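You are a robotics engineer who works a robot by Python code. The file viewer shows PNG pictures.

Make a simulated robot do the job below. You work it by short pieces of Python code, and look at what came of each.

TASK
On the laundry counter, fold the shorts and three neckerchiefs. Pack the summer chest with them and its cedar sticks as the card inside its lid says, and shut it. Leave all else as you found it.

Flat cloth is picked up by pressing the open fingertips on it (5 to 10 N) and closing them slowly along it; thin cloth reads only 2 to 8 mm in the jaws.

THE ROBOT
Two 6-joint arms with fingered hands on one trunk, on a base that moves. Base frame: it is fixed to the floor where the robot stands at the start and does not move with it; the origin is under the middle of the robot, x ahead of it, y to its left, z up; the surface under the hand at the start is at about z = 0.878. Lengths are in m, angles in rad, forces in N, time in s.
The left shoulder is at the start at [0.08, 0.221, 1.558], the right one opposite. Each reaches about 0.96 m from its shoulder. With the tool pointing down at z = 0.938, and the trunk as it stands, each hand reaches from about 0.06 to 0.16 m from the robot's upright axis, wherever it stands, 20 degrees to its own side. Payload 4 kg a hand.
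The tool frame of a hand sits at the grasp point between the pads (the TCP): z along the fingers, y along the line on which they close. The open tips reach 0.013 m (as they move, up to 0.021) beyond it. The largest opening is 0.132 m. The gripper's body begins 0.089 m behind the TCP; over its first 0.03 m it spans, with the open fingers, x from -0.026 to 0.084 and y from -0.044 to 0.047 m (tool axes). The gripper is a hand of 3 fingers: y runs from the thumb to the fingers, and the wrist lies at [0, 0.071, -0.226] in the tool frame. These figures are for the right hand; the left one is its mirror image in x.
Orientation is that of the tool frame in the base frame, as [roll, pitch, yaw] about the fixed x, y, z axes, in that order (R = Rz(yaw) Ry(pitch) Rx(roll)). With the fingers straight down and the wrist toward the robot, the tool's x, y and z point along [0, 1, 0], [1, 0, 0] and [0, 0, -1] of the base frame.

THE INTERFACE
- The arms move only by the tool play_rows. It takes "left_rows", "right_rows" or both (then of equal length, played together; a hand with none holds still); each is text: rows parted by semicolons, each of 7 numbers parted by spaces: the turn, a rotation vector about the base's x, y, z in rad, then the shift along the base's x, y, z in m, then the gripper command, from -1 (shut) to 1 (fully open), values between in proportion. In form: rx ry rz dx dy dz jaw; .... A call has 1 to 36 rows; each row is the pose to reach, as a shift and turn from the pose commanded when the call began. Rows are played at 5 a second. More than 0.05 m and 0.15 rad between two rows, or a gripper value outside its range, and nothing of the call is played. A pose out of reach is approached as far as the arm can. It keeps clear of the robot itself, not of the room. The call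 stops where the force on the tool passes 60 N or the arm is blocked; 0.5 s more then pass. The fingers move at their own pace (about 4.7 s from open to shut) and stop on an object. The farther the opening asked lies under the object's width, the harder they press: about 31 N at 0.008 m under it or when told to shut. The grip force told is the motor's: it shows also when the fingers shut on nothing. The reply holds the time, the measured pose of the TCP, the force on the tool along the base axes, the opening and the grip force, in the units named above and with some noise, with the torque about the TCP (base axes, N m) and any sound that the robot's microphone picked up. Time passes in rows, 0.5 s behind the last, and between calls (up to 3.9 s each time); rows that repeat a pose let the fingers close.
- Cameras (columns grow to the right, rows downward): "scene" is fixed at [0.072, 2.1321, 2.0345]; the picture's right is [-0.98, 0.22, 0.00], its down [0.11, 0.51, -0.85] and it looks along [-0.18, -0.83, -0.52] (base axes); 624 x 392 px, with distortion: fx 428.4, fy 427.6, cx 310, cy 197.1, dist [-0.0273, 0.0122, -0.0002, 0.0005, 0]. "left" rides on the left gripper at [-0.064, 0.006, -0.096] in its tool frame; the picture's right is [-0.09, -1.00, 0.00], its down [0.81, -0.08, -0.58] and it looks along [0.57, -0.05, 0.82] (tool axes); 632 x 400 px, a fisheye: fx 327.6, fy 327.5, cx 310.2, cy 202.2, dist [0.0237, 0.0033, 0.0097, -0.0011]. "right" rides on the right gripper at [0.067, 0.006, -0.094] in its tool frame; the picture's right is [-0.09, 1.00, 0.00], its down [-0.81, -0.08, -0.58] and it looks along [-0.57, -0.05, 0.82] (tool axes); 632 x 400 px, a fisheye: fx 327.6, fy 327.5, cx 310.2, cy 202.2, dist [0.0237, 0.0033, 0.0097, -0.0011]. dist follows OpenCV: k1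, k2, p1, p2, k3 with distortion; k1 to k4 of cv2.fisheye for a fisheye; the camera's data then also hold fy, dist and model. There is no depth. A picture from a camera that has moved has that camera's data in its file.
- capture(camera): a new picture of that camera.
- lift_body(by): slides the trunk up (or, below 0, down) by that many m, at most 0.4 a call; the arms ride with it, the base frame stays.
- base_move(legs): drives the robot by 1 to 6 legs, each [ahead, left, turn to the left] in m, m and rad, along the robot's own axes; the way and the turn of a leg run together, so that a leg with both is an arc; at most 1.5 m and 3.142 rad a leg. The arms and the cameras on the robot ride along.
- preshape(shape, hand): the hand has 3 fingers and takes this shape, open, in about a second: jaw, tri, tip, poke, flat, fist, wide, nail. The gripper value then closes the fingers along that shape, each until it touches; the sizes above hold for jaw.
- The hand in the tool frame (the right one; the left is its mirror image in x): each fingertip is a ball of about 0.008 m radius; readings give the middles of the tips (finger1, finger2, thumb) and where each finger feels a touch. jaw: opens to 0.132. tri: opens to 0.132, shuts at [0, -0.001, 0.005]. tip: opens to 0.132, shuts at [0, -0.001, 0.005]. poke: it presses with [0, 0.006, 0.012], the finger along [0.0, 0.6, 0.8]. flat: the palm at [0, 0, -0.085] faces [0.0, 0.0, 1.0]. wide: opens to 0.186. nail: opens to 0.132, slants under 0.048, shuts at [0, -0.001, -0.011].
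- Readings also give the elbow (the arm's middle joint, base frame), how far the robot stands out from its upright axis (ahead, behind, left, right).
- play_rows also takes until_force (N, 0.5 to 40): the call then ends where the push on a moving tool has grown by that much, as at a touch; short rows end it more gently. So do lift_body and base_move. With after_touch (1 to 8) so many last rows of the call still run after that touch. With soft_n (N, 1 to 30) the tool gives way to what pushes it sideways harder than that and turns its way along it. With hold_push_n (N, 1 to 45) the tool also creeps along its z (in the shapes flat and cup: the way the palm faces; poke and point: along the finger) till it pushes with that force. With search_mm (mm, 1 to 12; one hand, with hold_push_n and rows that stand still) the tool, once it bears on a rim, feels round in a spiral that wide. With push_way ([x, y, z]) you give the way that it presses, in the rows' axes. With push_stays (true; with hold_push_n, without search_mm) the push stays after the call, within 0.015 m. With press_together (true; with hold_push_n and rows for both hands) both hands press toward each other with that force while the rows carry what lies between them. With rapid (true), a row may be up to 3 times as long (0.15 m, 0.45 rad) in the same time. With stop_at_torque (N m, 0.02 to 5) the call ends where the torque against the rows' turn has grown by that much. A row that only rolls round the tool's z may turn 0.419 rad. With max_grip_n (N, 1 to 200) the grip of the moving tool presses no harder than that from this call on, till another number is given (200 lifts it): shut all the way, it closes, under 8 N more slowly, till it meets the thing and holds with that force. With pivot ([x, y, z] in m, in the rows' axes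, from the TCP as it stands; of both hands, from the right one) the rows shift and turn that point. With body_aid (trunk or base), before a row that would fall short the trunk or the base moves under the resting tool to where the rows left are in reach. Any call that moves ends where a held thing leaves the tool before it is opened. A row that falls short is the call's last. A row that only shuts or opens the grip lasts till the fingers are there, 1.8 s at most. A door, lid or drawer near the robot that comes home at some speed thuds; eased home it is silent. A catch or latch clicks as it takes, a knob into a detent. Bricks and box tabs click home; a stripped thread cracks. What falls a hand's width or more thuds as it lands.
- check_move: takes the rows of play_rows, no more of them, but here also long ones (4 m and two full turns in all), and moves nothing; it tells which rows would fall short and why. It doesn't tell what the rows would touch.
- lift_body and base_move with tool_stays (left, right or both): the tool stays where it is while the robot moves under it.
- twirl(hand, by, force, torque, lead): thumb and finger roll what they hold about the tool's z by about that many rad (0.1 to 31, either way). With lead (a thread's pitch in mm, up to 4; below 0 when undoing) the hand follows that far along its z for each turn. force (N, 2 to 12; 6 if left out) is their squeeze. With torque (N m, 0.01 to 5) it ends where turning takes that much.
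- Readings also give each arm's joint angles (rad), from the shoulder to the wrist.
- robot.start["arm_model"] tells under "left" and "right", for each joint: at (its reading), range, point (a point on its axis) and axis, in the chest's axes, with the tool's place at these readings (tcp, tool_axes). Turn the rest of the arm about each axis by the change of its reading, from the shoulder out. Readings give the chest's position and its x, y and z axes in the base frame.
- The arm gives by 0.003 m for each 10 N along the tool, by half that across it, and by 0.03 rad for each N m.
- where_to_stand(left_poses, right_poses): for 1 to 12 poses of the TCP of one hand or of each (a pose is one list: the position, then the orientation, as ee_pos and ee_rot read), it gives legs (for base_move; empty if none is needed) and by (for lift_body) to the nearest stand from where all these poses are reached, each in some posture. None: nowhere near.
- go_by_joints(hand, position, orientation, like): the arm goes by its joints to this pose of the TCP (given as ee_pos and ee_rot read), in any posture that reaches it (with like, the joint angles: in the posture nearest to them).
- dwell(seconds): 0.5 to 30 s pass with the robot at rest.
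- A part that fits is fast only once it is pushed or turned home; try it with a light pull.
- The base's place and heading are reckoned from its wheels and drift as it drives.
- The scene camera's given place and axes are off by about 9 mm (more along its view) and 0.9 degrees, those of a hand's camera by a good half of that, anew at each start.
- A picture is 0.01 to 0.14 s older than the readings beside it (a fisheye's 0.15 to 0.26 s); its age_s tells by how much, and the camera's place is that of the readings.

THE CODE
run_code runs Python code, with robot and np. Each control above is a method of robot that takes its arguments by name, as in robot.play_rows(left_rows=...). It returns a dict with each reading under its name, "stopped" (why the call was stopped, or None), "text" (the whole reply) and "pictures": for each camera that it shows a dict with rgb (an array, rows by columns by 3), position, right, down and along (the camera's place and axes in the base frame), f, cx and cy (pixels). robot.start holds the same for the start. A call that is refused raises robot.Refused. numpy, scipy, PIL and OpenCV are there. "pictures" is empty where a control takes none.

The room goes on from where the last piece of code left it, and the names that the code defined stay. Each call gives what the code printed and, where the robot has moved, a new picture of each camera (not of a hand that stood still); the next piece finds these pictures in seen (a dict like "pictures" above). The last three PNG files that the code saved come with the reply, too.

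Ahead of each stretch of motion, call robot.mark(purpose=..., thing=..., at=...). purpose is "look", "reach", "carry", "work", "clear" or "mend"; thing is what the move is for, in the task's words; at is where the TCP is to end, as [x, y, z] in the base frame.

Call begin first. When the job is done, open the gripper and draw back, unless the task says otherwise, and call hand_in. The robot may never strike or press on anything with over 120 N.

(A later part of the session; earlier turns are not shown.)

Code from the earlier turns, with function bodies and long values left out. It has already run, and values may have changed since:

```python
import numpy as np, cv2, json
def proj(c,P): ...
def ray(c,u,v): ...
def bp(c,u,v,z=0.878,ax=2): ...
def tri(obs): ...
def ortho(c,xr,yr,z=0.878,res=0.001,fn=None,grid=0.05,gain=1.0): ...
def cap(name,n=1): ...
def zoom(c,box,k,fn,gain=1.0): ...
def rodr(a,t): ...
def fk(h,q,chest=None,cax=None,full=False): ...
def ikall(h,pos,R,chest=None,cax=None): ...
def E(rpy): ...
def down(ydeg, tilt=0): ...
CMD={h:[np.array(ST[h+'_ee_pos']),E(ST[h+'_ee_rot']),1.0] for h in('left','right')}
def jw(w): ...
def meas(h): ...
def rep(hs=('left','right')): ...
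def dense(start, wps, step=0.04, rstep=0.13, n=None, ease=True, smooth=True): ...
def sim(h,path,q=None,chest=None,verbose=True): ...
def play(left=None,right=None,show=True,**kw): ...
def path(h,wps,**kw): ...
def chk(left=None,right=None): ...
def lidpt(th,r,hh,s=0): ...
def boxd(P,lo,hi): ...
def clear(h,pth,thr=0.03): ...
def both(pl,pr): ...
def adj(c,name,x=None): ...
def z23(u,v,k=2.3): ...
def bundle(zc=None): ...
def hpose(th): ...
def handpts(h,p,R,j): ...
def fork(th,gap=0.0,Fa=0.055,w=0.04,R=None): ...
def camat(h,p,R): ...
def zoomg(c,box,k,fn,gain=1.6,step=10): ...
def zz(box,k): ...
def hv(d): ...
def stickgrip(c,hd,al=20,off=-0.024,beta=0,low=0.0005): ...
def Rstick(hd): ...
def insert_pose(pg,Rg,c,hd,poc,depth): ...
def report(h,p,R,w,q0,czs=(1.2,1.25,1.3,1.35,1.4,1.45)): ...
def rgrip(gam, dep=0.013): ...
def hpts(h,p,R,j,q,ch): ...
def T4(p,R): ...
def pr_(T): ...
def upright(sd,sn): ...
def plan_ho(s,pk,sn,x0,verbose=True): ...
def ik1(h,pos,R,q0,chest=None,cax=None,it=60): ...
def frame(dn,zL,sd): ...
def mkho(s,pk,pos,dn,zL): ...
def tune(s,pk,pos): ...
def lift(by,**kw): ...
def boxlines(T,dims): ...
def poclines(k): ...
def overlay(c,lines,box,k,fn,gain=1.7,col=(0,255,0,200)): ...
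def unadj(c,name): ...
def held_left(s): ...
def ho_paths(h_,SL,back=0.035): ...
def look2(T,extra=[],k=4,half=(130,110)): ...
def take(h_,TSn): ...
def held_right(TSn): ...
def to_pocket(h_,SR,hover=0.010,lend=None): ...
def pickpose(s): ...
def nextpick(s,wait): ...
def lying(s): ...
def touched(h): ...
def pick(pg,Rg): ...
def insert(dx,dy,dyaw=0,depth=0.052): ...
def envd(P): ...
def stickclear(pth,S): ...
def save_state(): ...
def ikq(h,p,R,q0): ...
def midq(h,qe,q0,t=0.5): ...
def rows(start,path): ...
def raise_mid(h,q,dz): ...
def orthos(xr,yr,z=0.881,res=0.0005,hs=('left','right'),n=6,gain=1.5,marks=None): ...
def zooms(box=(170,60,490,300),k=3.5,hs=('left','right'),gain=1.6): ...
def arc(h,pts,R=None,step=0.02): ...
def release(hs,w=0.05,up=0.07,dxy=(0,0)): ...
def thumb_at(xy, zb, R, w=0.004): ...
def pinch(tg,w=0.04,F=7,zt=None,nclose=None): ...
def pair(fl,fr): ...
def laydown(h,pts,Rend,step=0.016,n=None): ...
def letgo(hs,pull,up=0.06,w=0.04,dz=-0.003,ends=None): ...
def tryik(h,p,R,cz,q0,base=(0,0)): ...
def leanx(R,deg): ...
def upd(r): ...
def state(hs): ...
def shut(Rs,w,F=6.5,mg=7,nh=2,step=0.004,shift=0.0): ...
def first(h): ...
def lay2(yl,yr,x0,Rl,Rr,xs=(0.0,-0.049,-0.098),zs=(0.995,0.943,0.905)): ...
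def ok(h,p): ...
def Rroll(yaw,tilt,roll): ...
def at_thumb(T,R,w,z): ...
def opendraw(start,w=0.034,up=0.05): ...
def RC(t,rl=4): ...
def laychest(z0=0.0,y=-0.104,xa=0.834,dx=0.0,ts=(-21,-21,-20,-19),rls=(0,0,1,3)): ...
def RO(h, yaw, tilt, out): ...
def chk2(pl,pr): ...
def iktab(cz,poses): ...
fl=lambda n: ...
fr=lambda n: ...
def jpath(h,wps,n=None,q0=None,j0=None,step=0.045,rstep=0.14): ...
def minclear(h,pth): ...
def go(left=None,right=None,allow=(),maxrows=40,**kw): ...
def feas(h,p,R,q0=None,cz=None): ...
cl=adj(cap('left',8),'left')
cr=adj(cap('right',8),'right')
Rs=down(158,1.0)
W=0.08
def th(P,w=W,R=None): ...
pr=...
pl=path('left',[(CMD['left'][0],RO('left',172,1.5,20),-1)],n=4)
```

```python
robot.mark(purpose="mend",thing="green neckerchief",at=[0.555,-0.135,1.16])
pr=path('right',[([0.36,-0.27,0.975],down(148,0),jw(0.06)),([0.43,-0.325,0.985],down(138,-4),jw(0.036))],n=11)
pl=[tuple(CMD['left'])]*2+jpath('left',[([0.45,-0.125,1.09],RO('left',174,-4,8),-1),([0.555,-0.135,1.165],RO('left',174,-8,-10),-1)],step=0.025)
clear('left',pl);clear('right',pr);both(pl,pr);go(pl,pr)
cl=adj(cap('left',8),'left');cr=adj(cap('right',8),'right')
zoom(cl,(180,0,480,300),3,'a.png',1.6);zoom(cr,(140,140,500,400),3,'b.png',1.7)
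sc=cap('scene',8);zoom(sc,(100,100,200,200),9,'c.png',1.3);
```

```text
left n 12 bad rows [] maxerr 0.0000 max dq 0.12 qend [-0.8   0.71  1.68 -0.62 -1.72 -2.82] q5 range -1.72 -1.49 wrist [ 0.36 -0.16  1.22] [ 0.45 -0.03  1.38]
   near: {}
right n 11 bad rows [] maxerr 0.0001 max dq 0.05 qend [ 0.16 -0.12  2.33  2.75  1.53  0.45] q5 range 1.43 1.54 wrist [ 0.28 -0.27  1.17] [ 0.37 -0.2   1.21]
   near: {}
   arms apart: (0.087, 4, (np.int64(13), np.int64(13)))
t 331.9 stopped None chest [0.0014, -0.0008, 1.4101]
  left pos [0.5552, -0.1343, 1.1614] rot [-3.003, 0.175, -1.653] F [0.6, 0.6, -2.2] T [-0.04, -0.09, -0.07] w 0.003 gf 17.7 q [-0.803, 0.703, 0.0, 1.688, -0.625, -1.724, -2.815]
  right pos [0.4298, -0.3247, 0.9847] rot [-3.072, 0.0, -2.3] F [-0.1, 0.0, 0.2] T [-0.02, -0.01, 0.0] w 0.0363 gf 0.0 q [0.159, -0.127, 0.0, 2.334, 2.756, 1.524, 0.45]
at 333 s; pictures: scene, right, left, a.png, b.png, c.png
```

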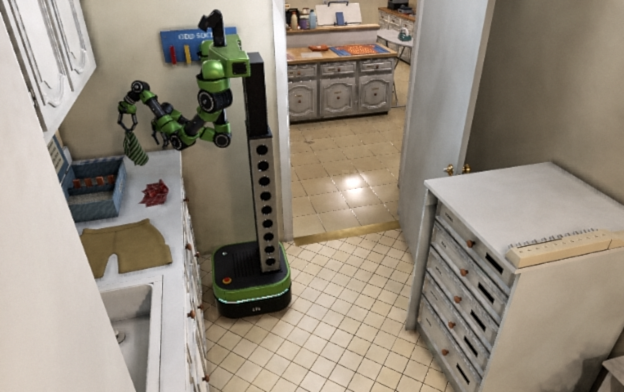

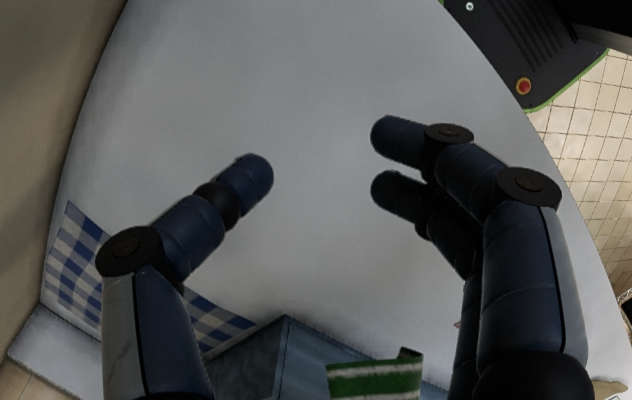

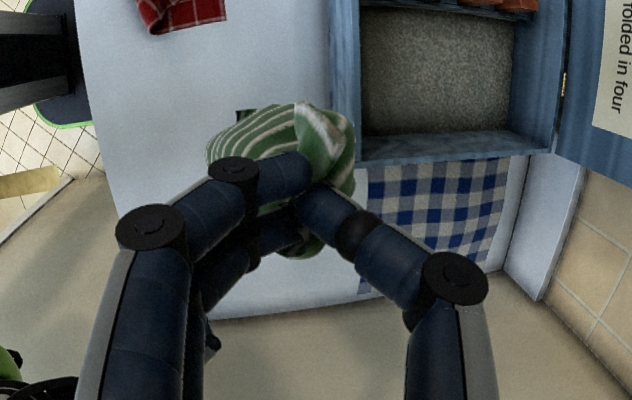

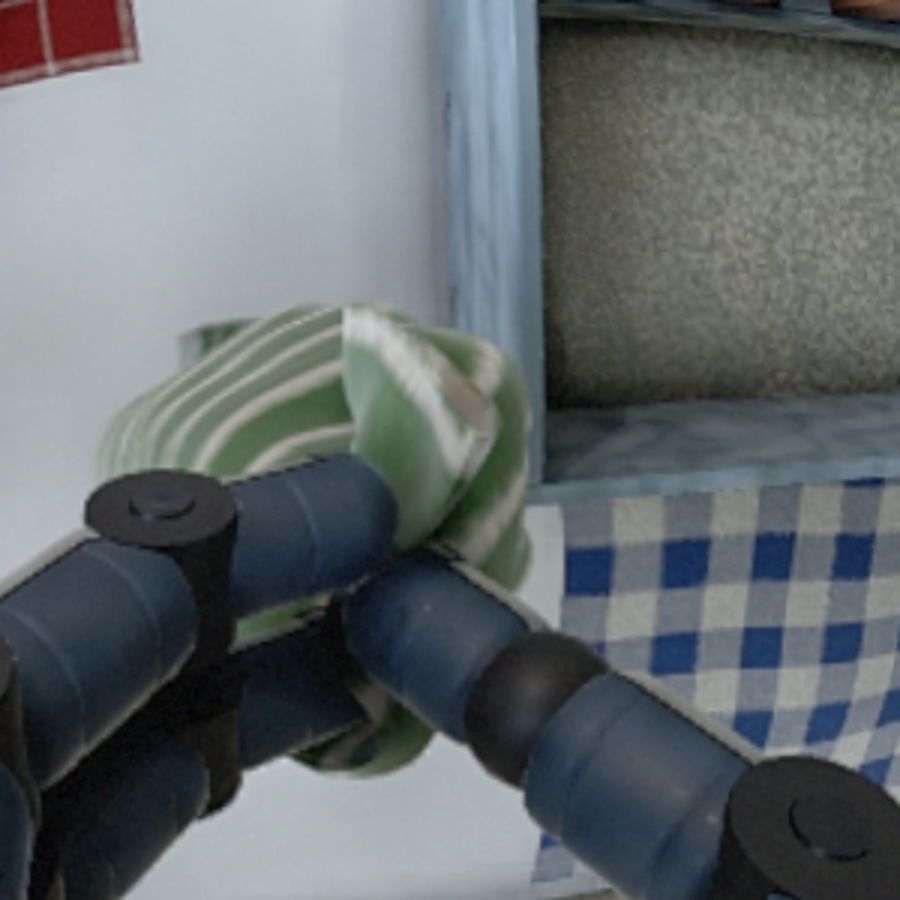

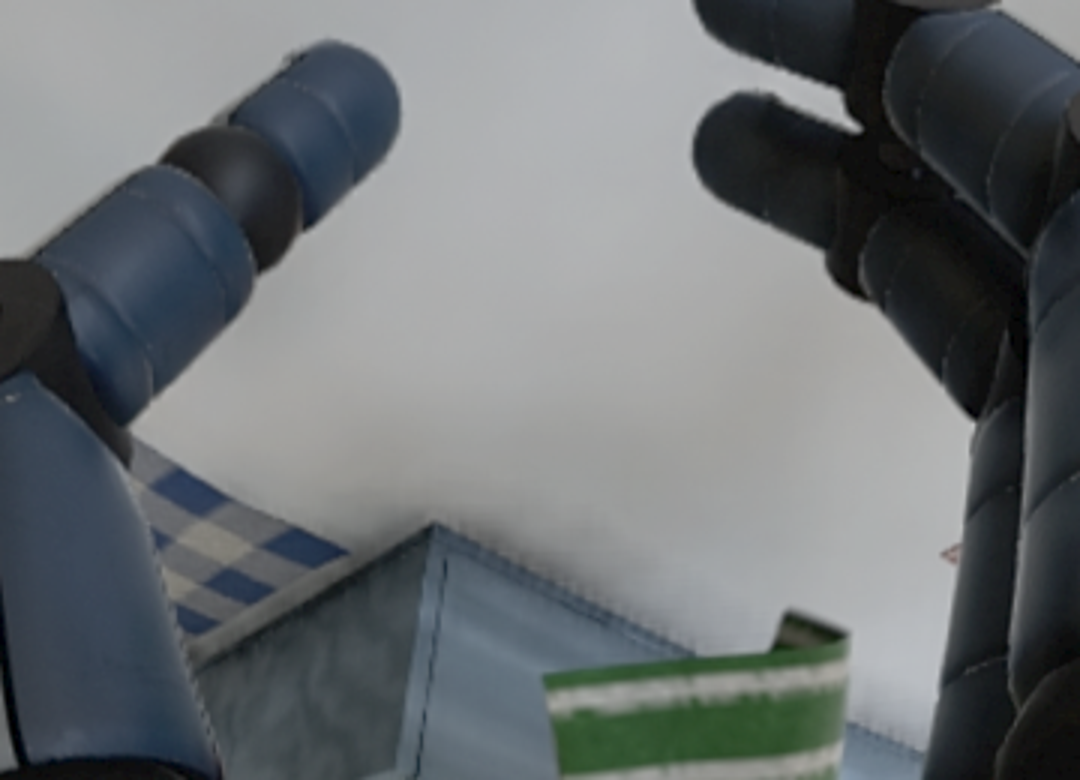

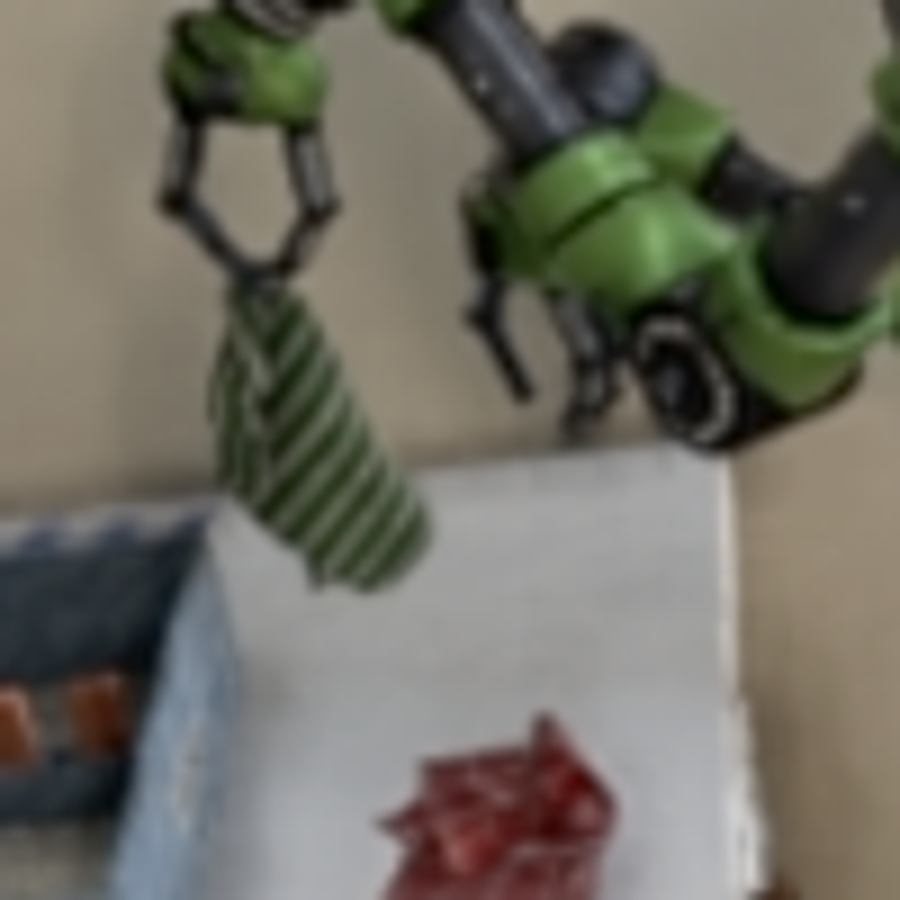

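```python
robot.mark(purpose="mend",thing="green neckerchief",at=[0.365,-0.125,0.912])
pl=path('left',[([0.585,-0.135,1.14],RO('left',174,-8,-8),-1),([0.565,-0.135,1.105],RO('left',174,-8,-6),-1),([0.50,-0.132,1.04],RO('left',174,-10,-3),-1),([0.43,-0.128,0.97],down(174,-14),-1),([0.368,-0.125,0.915],down(174,-18),-1)],step=0.02)
clear('left',pl);both(pl,[tuple(CMD['right'])]);go(pl)
cs=orthos((0.32,0.64),(-0.30,0.02),z=0.886,res=0.0004)
```

```text
left n 19 bad rows [] maxerr 0.0000 max dq 0.06 qend [-1.14 -0.03  1.92 -0.85 -1.33 -2.15] q5 range -1.69 -1.33 wrist [ 0.23 -0.16  1.11] [ 0.48 -0.11  1.37]
   near: {'counter': (0.022, 'f1', 18)}
   arms apart: (0.038, 10, (np.int64(13), np.int64(13)))
t 337.4 stopped None chest [0.0009, -0.0005, 1.4101]
  left pos [0.3679, -0.125, 0.9114] rot [-2.831, 0.0, -1.677] F [1.0, -0.8, -1.8] T [0.14, -0.08, 0.0] w 0.003 gf 18.0 q [-1.141, -0.028, 0.0, 1.916, -0.85, -1.325, -2.138]
at 337 s; pictures: scene, left, a.png, b.png
```

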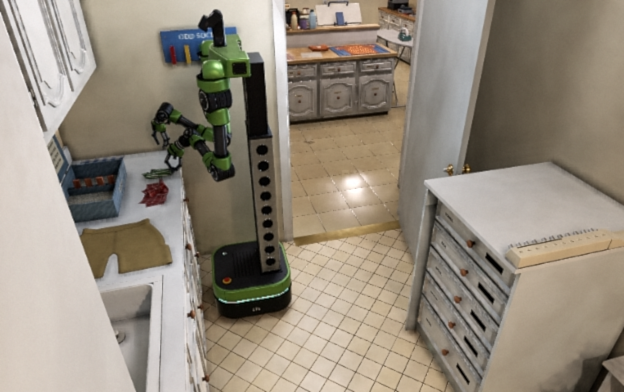

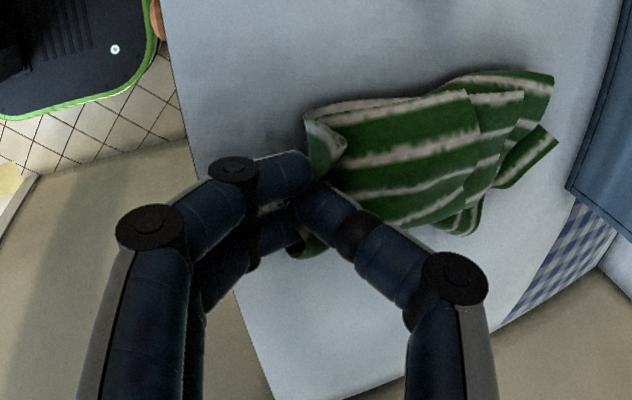

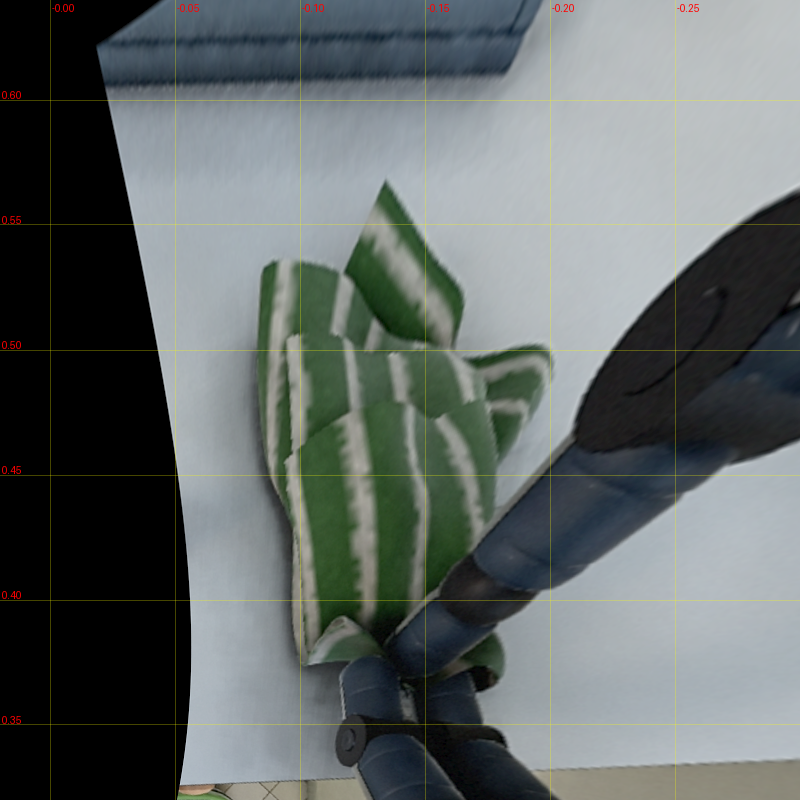

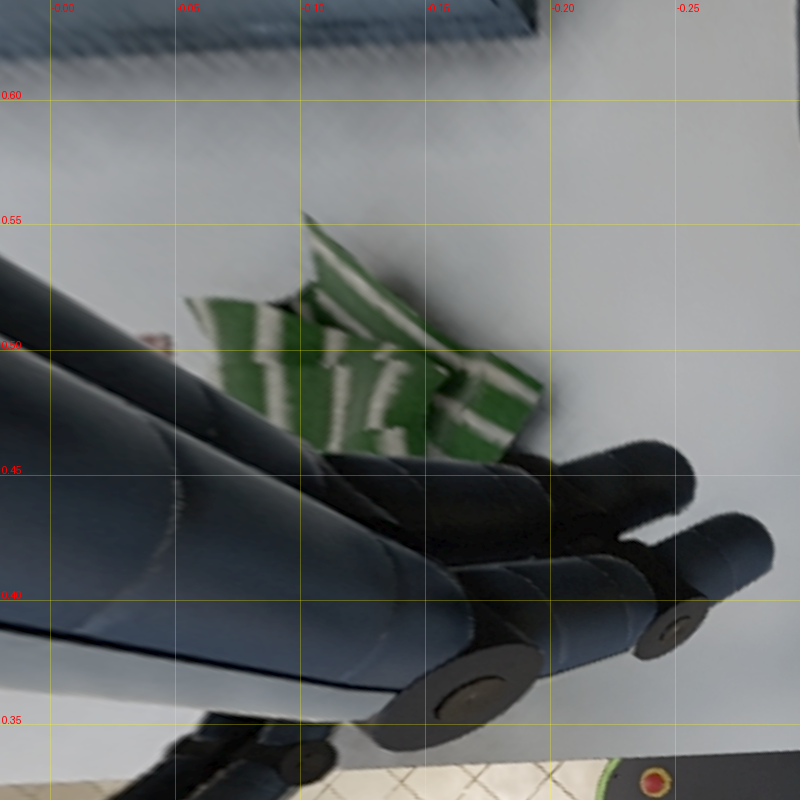

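```python
cl=adj(cap('left',12),'left');cr=adj(cap('right',12),'right')
zoomg(cl,(410,50,590,250),5,'a.png',1.5,step=20);zoomg(cr,(330,230,480,370),7,'b.png',1.9,step=10)
sc=cap('scene',12);zoom(sc,(130,155,185,200),18,'c.png',1.3);print(cl['position'],cr['position'])
```

```text
[ 0.3392 -0.0529  1.0032] [ 0.383  -0.3625  1.0879]
at 337 s; pictures: a.png, b.png, c.png
```

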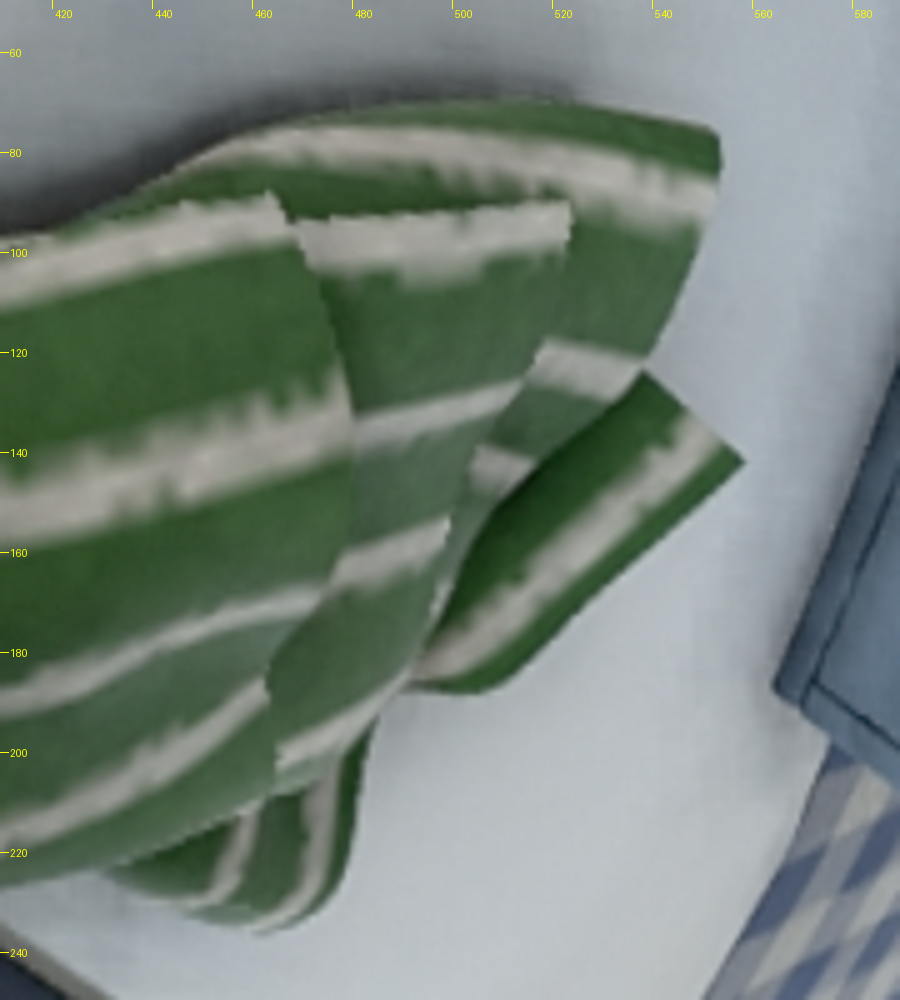

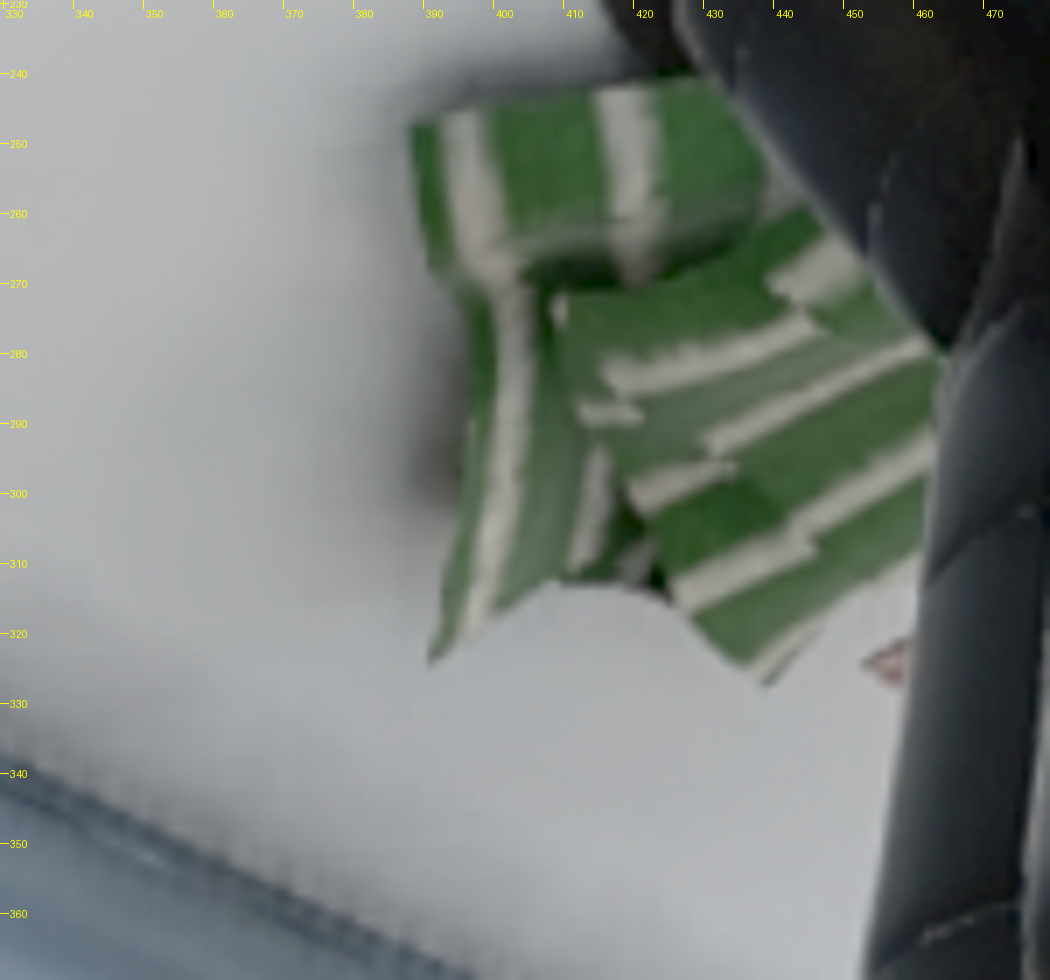

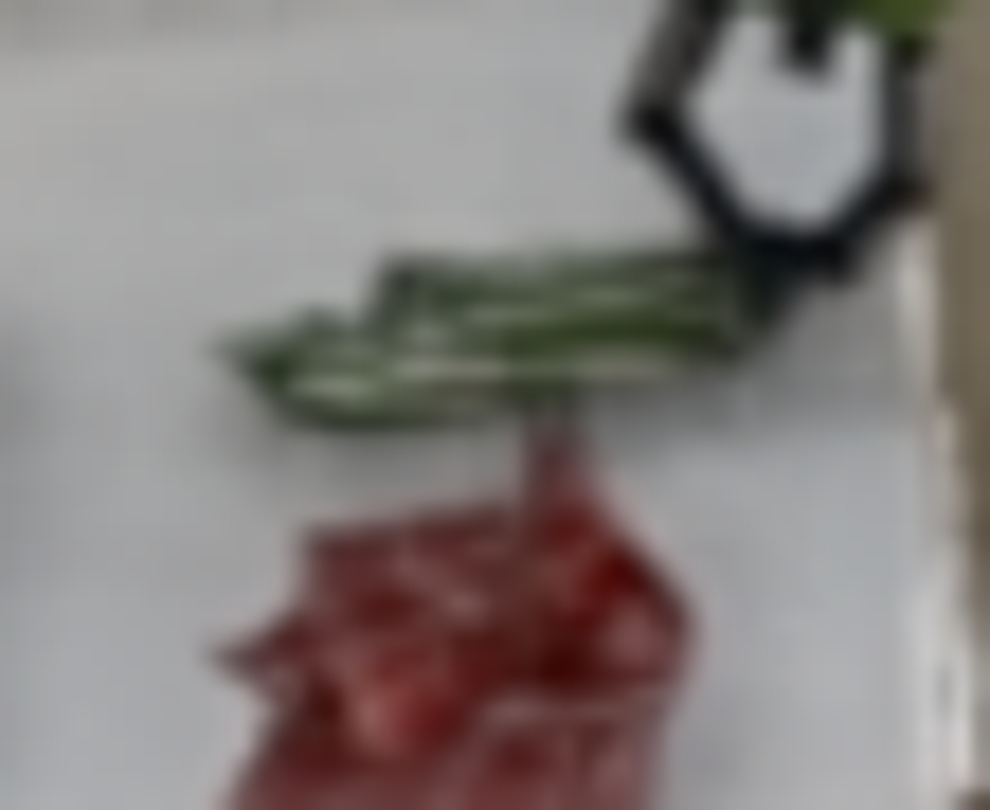

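```python
for n,a,b in (('a',(553,76),(438,327)),('b',(558,142),(391,324)),('round',(470,234),(388,248)),('round2',(478,220),(391,266)),('bend',(505,187),(397,292)),('T1',(523,90),(455,313))): print(n,tri([(cl,*a),(cr,*b)]))
robot.mark(purpose="mend",thing="green neckerchief",at=[0.50,-0.215,0.955])
pr=path('right',[([0.50,-0.215,0.955],down(140,1),jw(0.036))],step=0.03)
both([tuple(CMD['left'])],pr);go(right=pr)
cr=adj(cap('right',12),'right');zoomg(cr,(240,40,520,320),3.5,'b.png',1.9,step=20)
ortho(cr,(0.36,0.60),(-0.26,-0.04),z=0.89,res=0.00025,fn='a.png',gain=1.9);
```

```text
a (array([ 0.5094, -0.0806,  0.9011]), [0.0009964631117746748, 0.0009970048145073796])
b (array([ 0.5397, -0.1236,  0.9014]), [0.0012944577683795312, 0.0012951176566485302])
round (array([ 0.4885, -0.1962,  0.8885]), [0.003370054197812517, 0.0033704146246483894])
round2 (array([ 0.494 , -0.1829,  0.8913]), [0.0008086862994625805, 0.000809281631809392])
bend (array([ 0.5072, -0.1563,  0.8954]), [0.002484204220125655, 0.0024845868858386676])
T1 (array([ 0.484 , -0.0891,  0.9011]), [0.0006855501393585329, 0.0006860323412453262])
   arms apart: (0.003, 5, (np.int64(13), np.int64(15)))
t 339.1 stopped None chest [0.001, -0.0004, 1.4101]
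  right pos [0.4985, -0.215, 0.9549] rot [3.133, 0.002, -2.271] F [0.1, 0.1, 0.2] T [-0.03, 0.02, 0.01] w 0.0363 gf 0.2 q [-0.136, 0.049, 0.0, 2.065, 2.651, 1.604, 0.689]
at 339 s; pictures: scene, right, b.png, a.png
```

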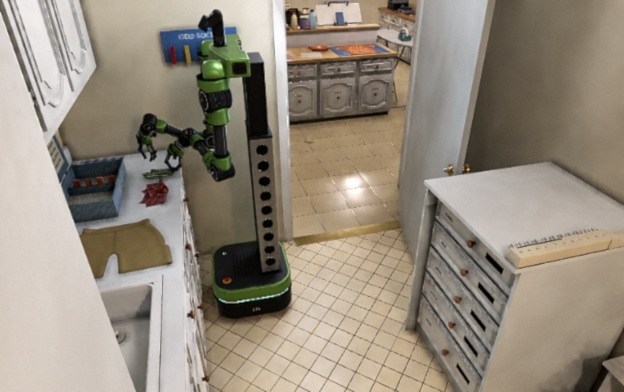

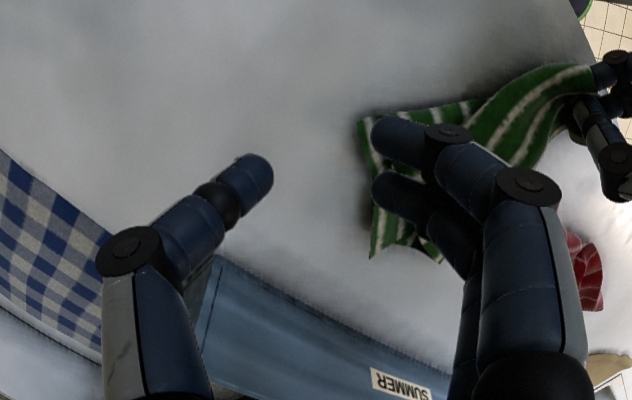

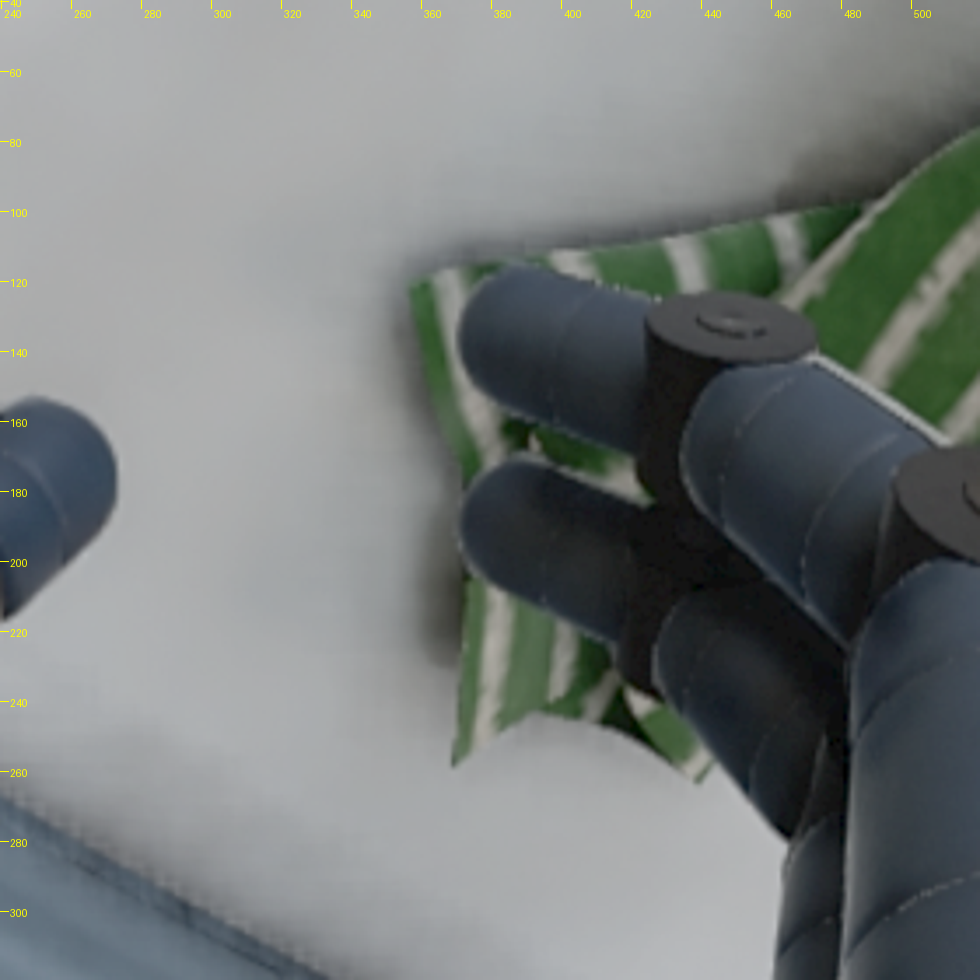

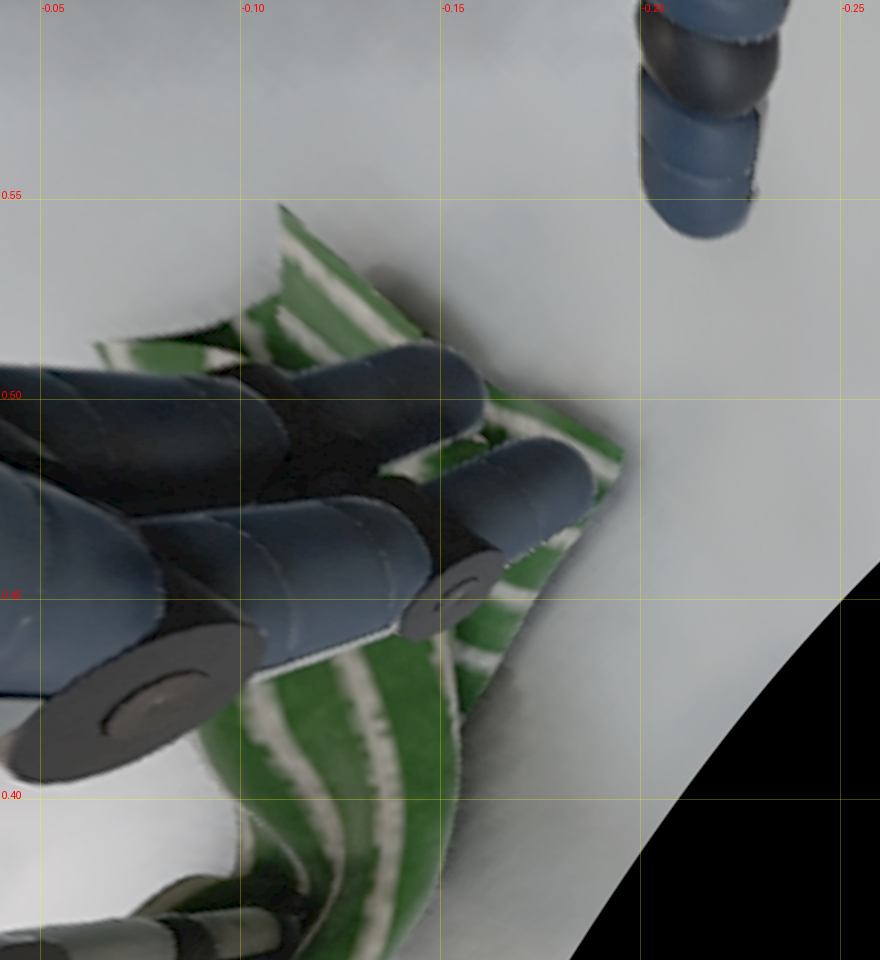

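```python
pl=path('left',[([0.375,-0.10,0.96],RO('left',180,-10,6),-1),([0.395,-0.07,1.01],RO('left',188,-2,12),-1)],step=0.018)
pr=path('right',[([0.50,-0.21,0.955],down(112,1),jw(0.034))],n=len(pl))
clear('left',pl);clear('right',pr);both(pl,pr)
print(chk2(pl,pr))
```

```text
left n 8 bad rows [] maxerr 0.0000 max dq 0.06 qend [-0.83  0.06  2.21 -0.48 -1.65 -2.29] q5 range -1.65 -1.35 wrist [ 0.24 -0.11  1.12] [ 0.31 -0.03  1.23]
   near: {'counter': (0.029, 'f2', 0)}
right n 8 bad rows [] maxerr 0.0001 max dq 0.06 qend [-0.18  0.13  1.96  2.44  1.86  1.08] q5 range 1.62 1.86 wrist [ 0.45 -0.17  1.18] [ 0.47 -0.15  1.18]
   near: {}
   arms apart: (0.007, 0, (np.int64(12), np.int64(16)))
every row is in reach
at 339 s; pictures: scene
```

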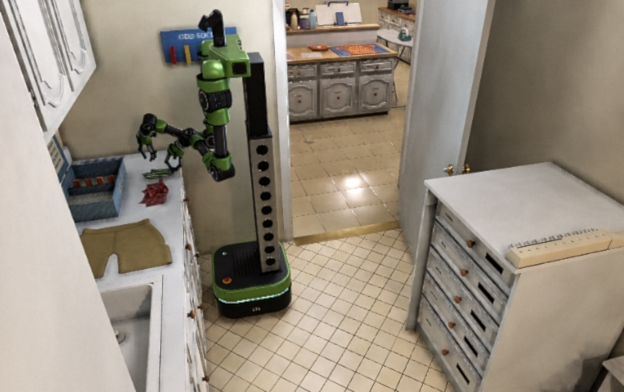

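```python
go(pl,pr)
cl=adj(cap('left',12),'left');cr=adj(cap('right',12),'right')
zoomg(cr,(240,40,600,330),3,'b.png',1.9,step=20);zoomg(cl,(240,60,520,320),3.5,'c.png',1.6,step=20)
ortho(cr,(0.36,0.60),(-0.26,-0.04),z=0.887,res=0.00025,fn='a.png',gain=1.9);
```

```text
t 341.3 stopped None chest [0.0012, -0.0003, 1.4101]
  left pos [0.3947, -0.0696, 1.0067] rot [-3.109, -0.208, -1.438] F [-0.1, -0.4, -2.8] T [0.02, -0.16, -0.06] w 0.003 gf 18.4 q [-0.836, 0.045, 0.0, 2.213, -0.483, -1.644, -2.285]
  right pos [0.4993, -0.2105, 0.9552] rot [3.129, 0.005, -2.759] F [0.2, 0.2, 0.1] T [-0.05, 0.04, 0.0] w 0.0347 gf 0.0 q [-0.185, 0.124, 0.0, 1.974, 2.438, 1.852, 1.086]
at 342 s; pictures: scene, right, left, b.png, c.png, a.png
```

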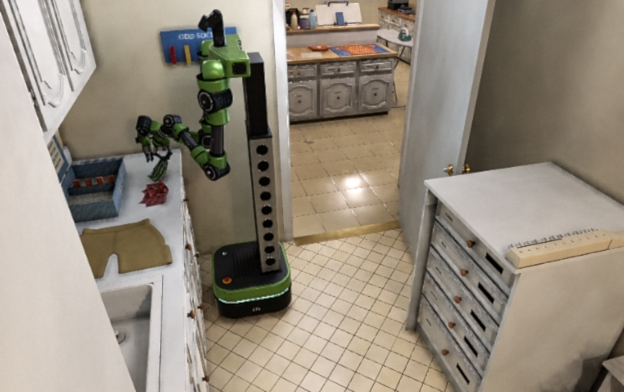

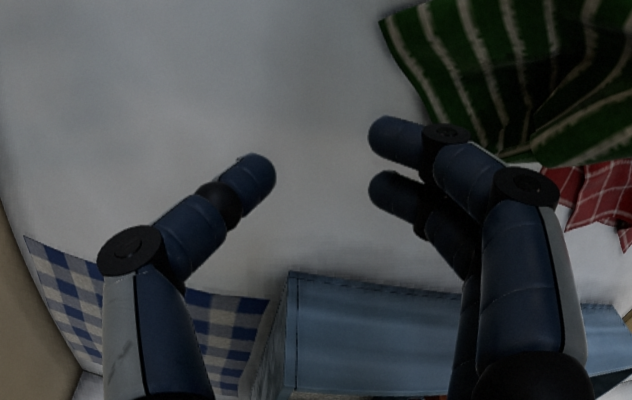

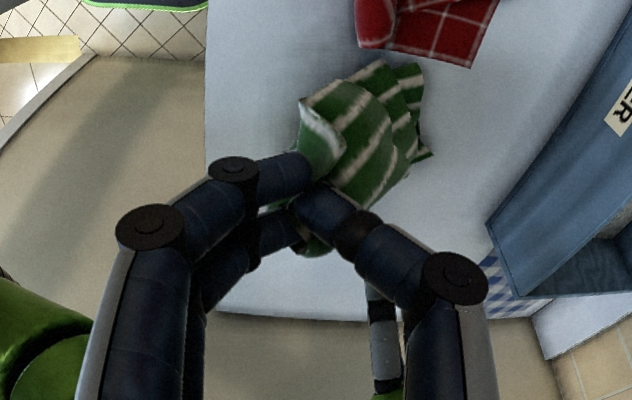

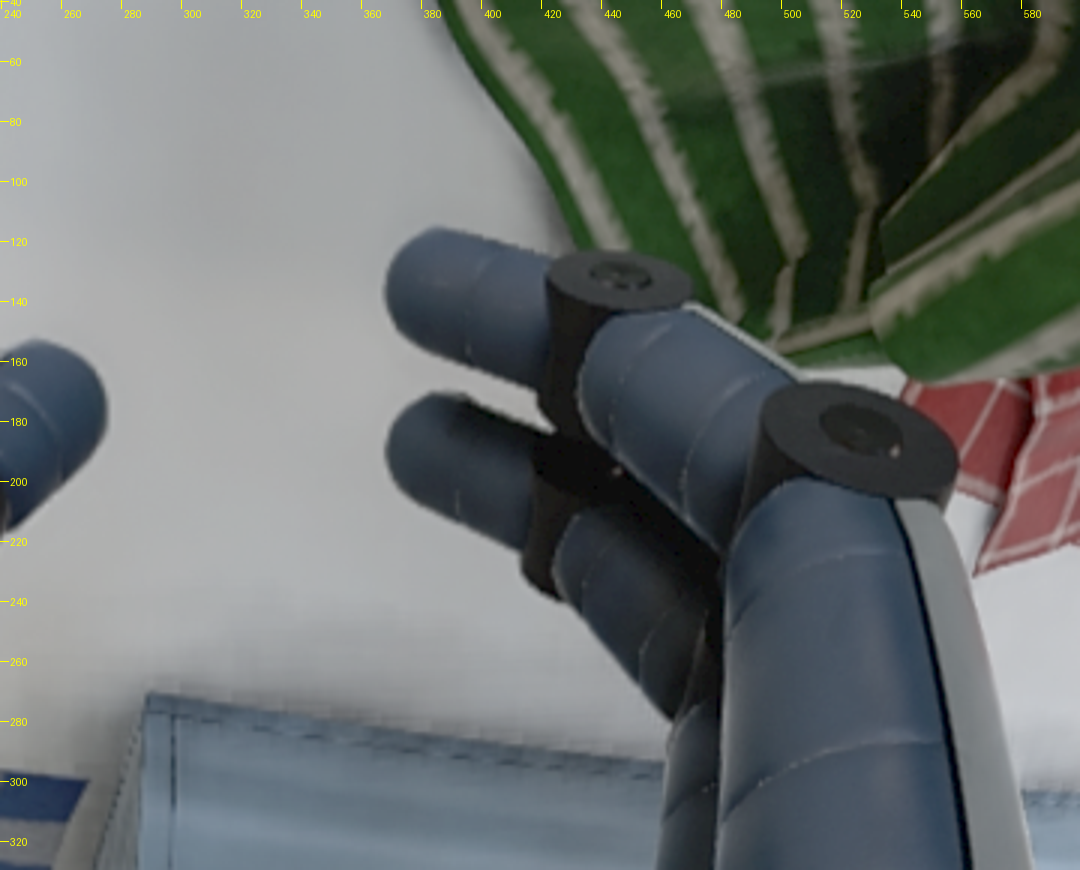

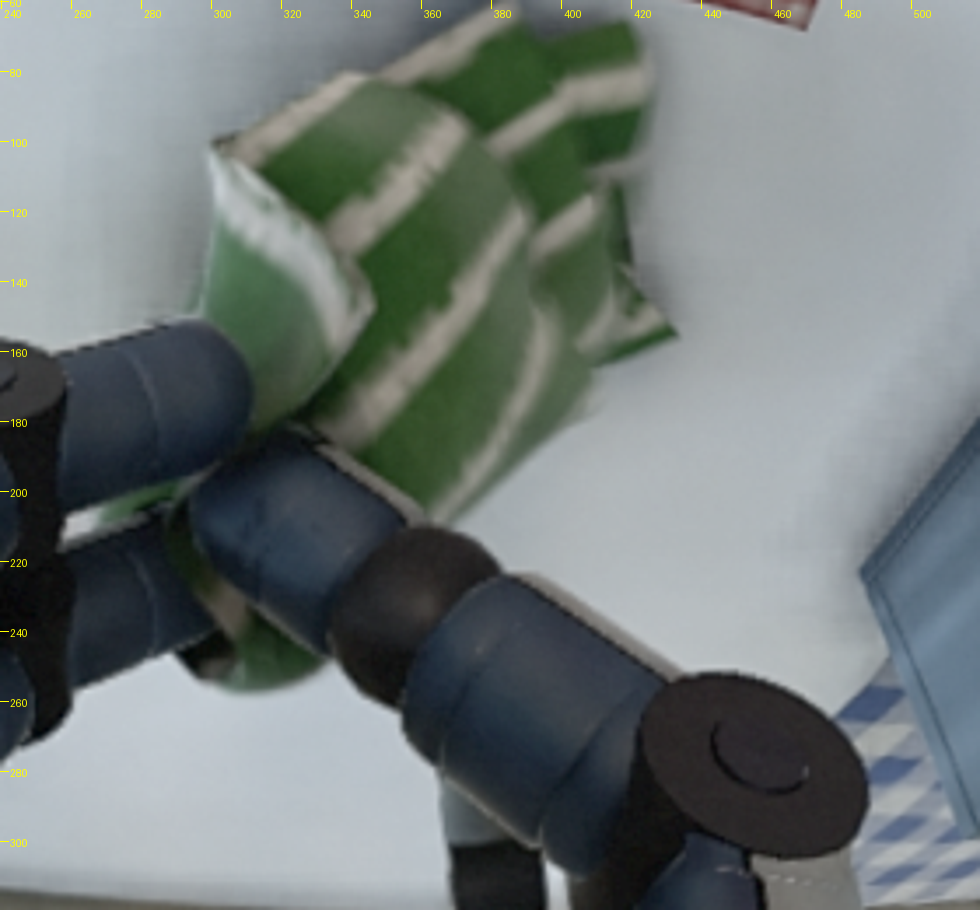

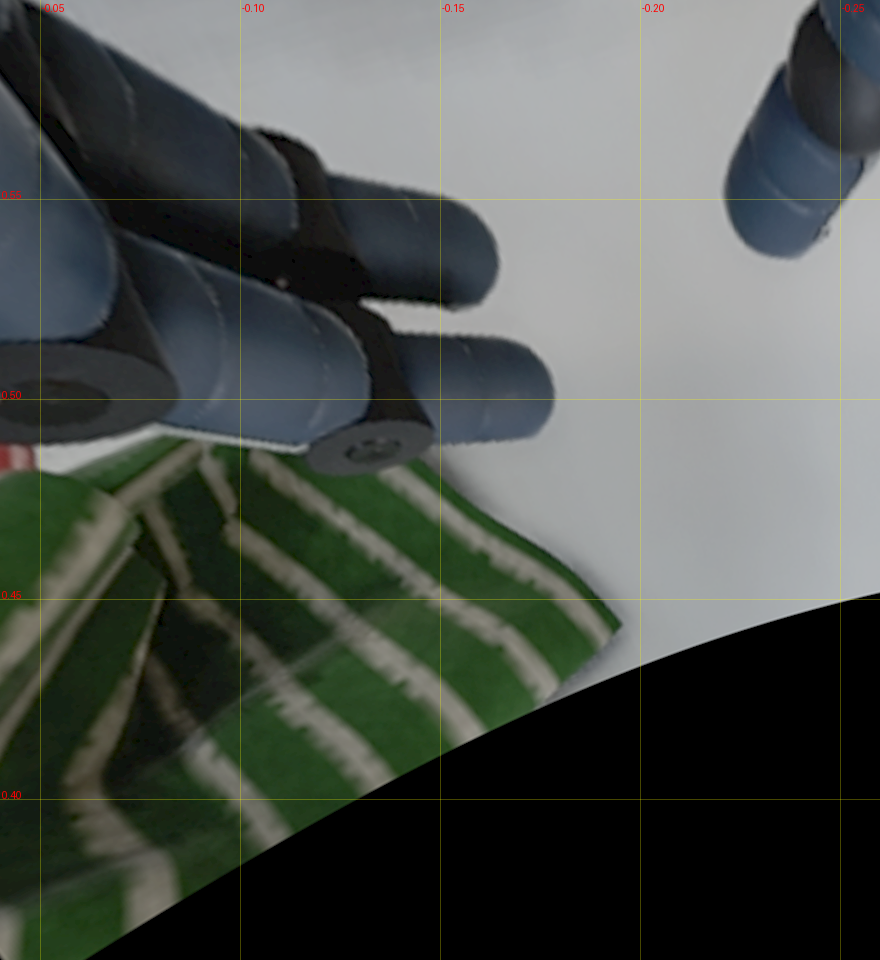

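```python
robot.mark(purpose="mend",thing="green neckerchief",at=[0.423,-0.169,0.893])
RRg=down(164,1.6);print(feas('right',[0.423,-0.169,0.895],RRg))
pr=path('right',[([0.45,-0.205,0.94],down(145,1),jw(0.032)),([0.425,-0.174,0.915],RRg,jw(0.032)),([0.423,-0.169,0.8955],RRg,jw(0.032))],step=0.022)
pl=path('left',[(CMD['left'][0],RO('left',184,-2,17),-1)],n=4)
both(pl,pr);go(pl,pr,show=False);state(['right'])
cs=zooms(box=(160,40,480,320),k=3,gain=1.8,hs=('right',))
```

```text
[-0.24, -0.21, 2.15, 2.82, 1.35, 0.5]
   arms apart: (0.032, 8, (np.int64(9), np.int64(13)))
  right z [0.4215, -0.1693, 0.8959] F [0.1, -0.2, 0.5] w 0.0329 gf 0.1 [[0.0114, 0.0244, 0.0046], [-0.0121, 0.0241, 0.0051], [-0.0005, -0.025, 0.0036]] {}
at 344 s; pictures: scene, right, left, a.png
```

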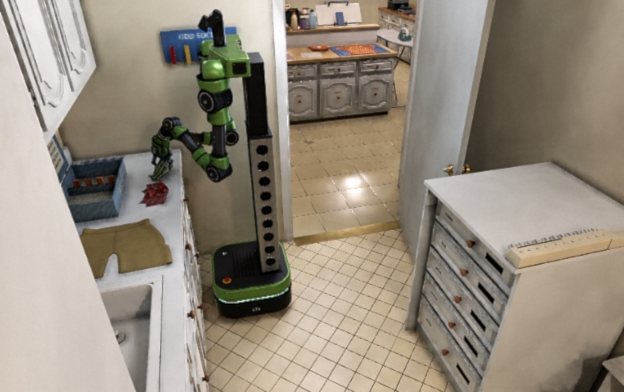

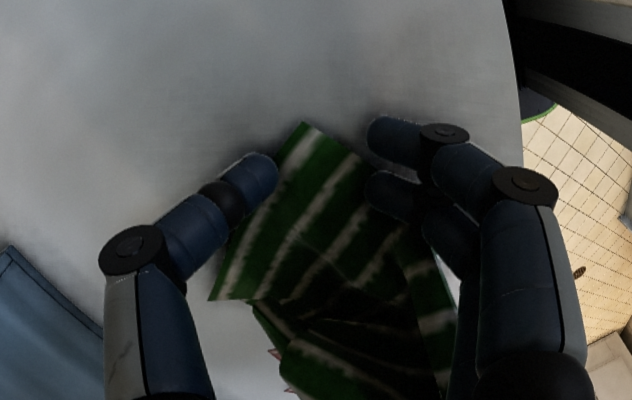

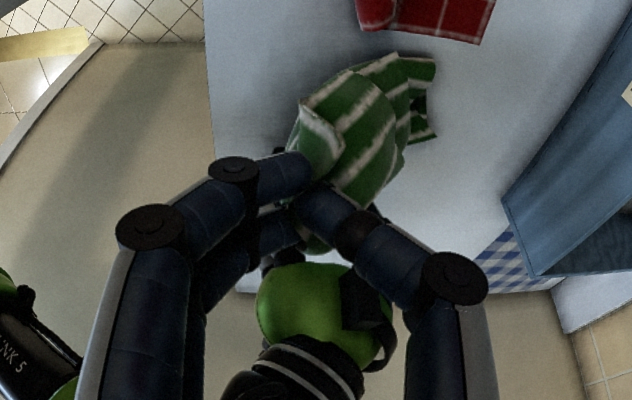

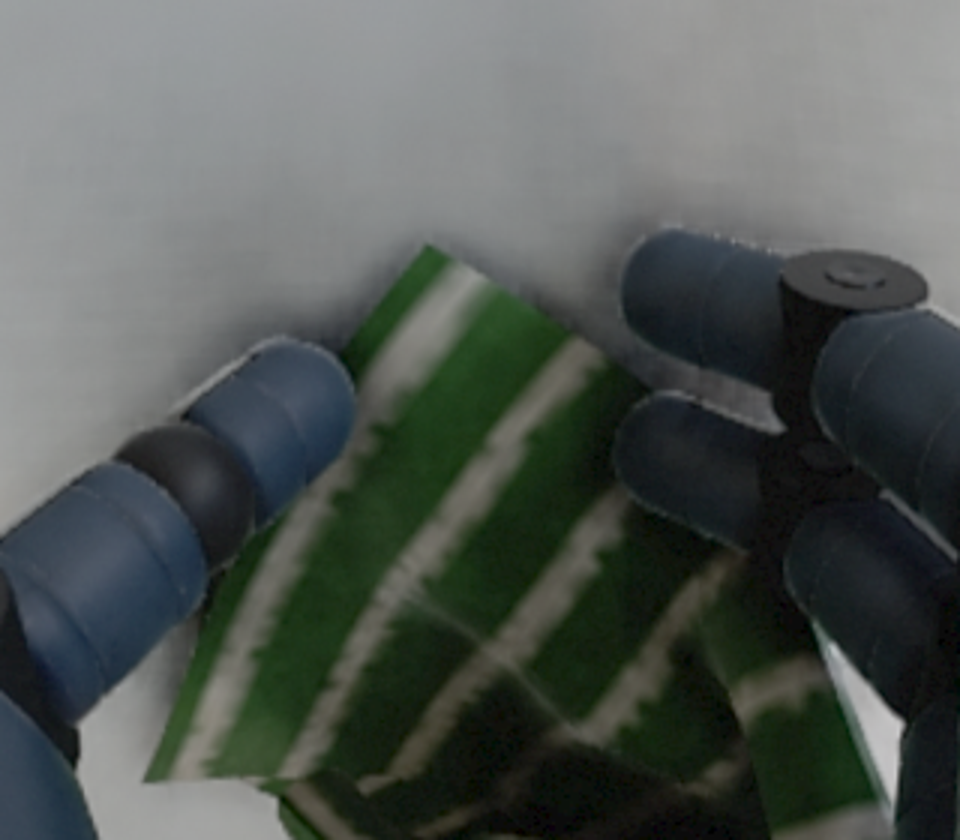

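```python
p,R,j=CMD['right']
pr=[(p+[-0.002,0.001,0.006],R,j),(p+[-0.009,0.005,0.006],R,j),(p+[-0.010,0.006,0.0],R,j)]
go(right=pr,show=False)
r=shut({'right':RRg},0.032,F=6,nh=3)
cs=zooms(box=(160,40,480,320),k=3,gain=1.8,hs=('right',))
```

```text
stopped: None
  right z [0.4117, -0.1634, 0.8904] F [-0.4, 0.5, 5.5] w 0.0108 gf 7.5 [[0.0118, 0.0091, 0.0028], [-0.0114, 0.0083, 0.003], [0.0, -0.0085, 0.0007]] {'right_mean force': [0.23, -0.24, 4.78]}
at 349 s; pictures: scene, right, a.png
```

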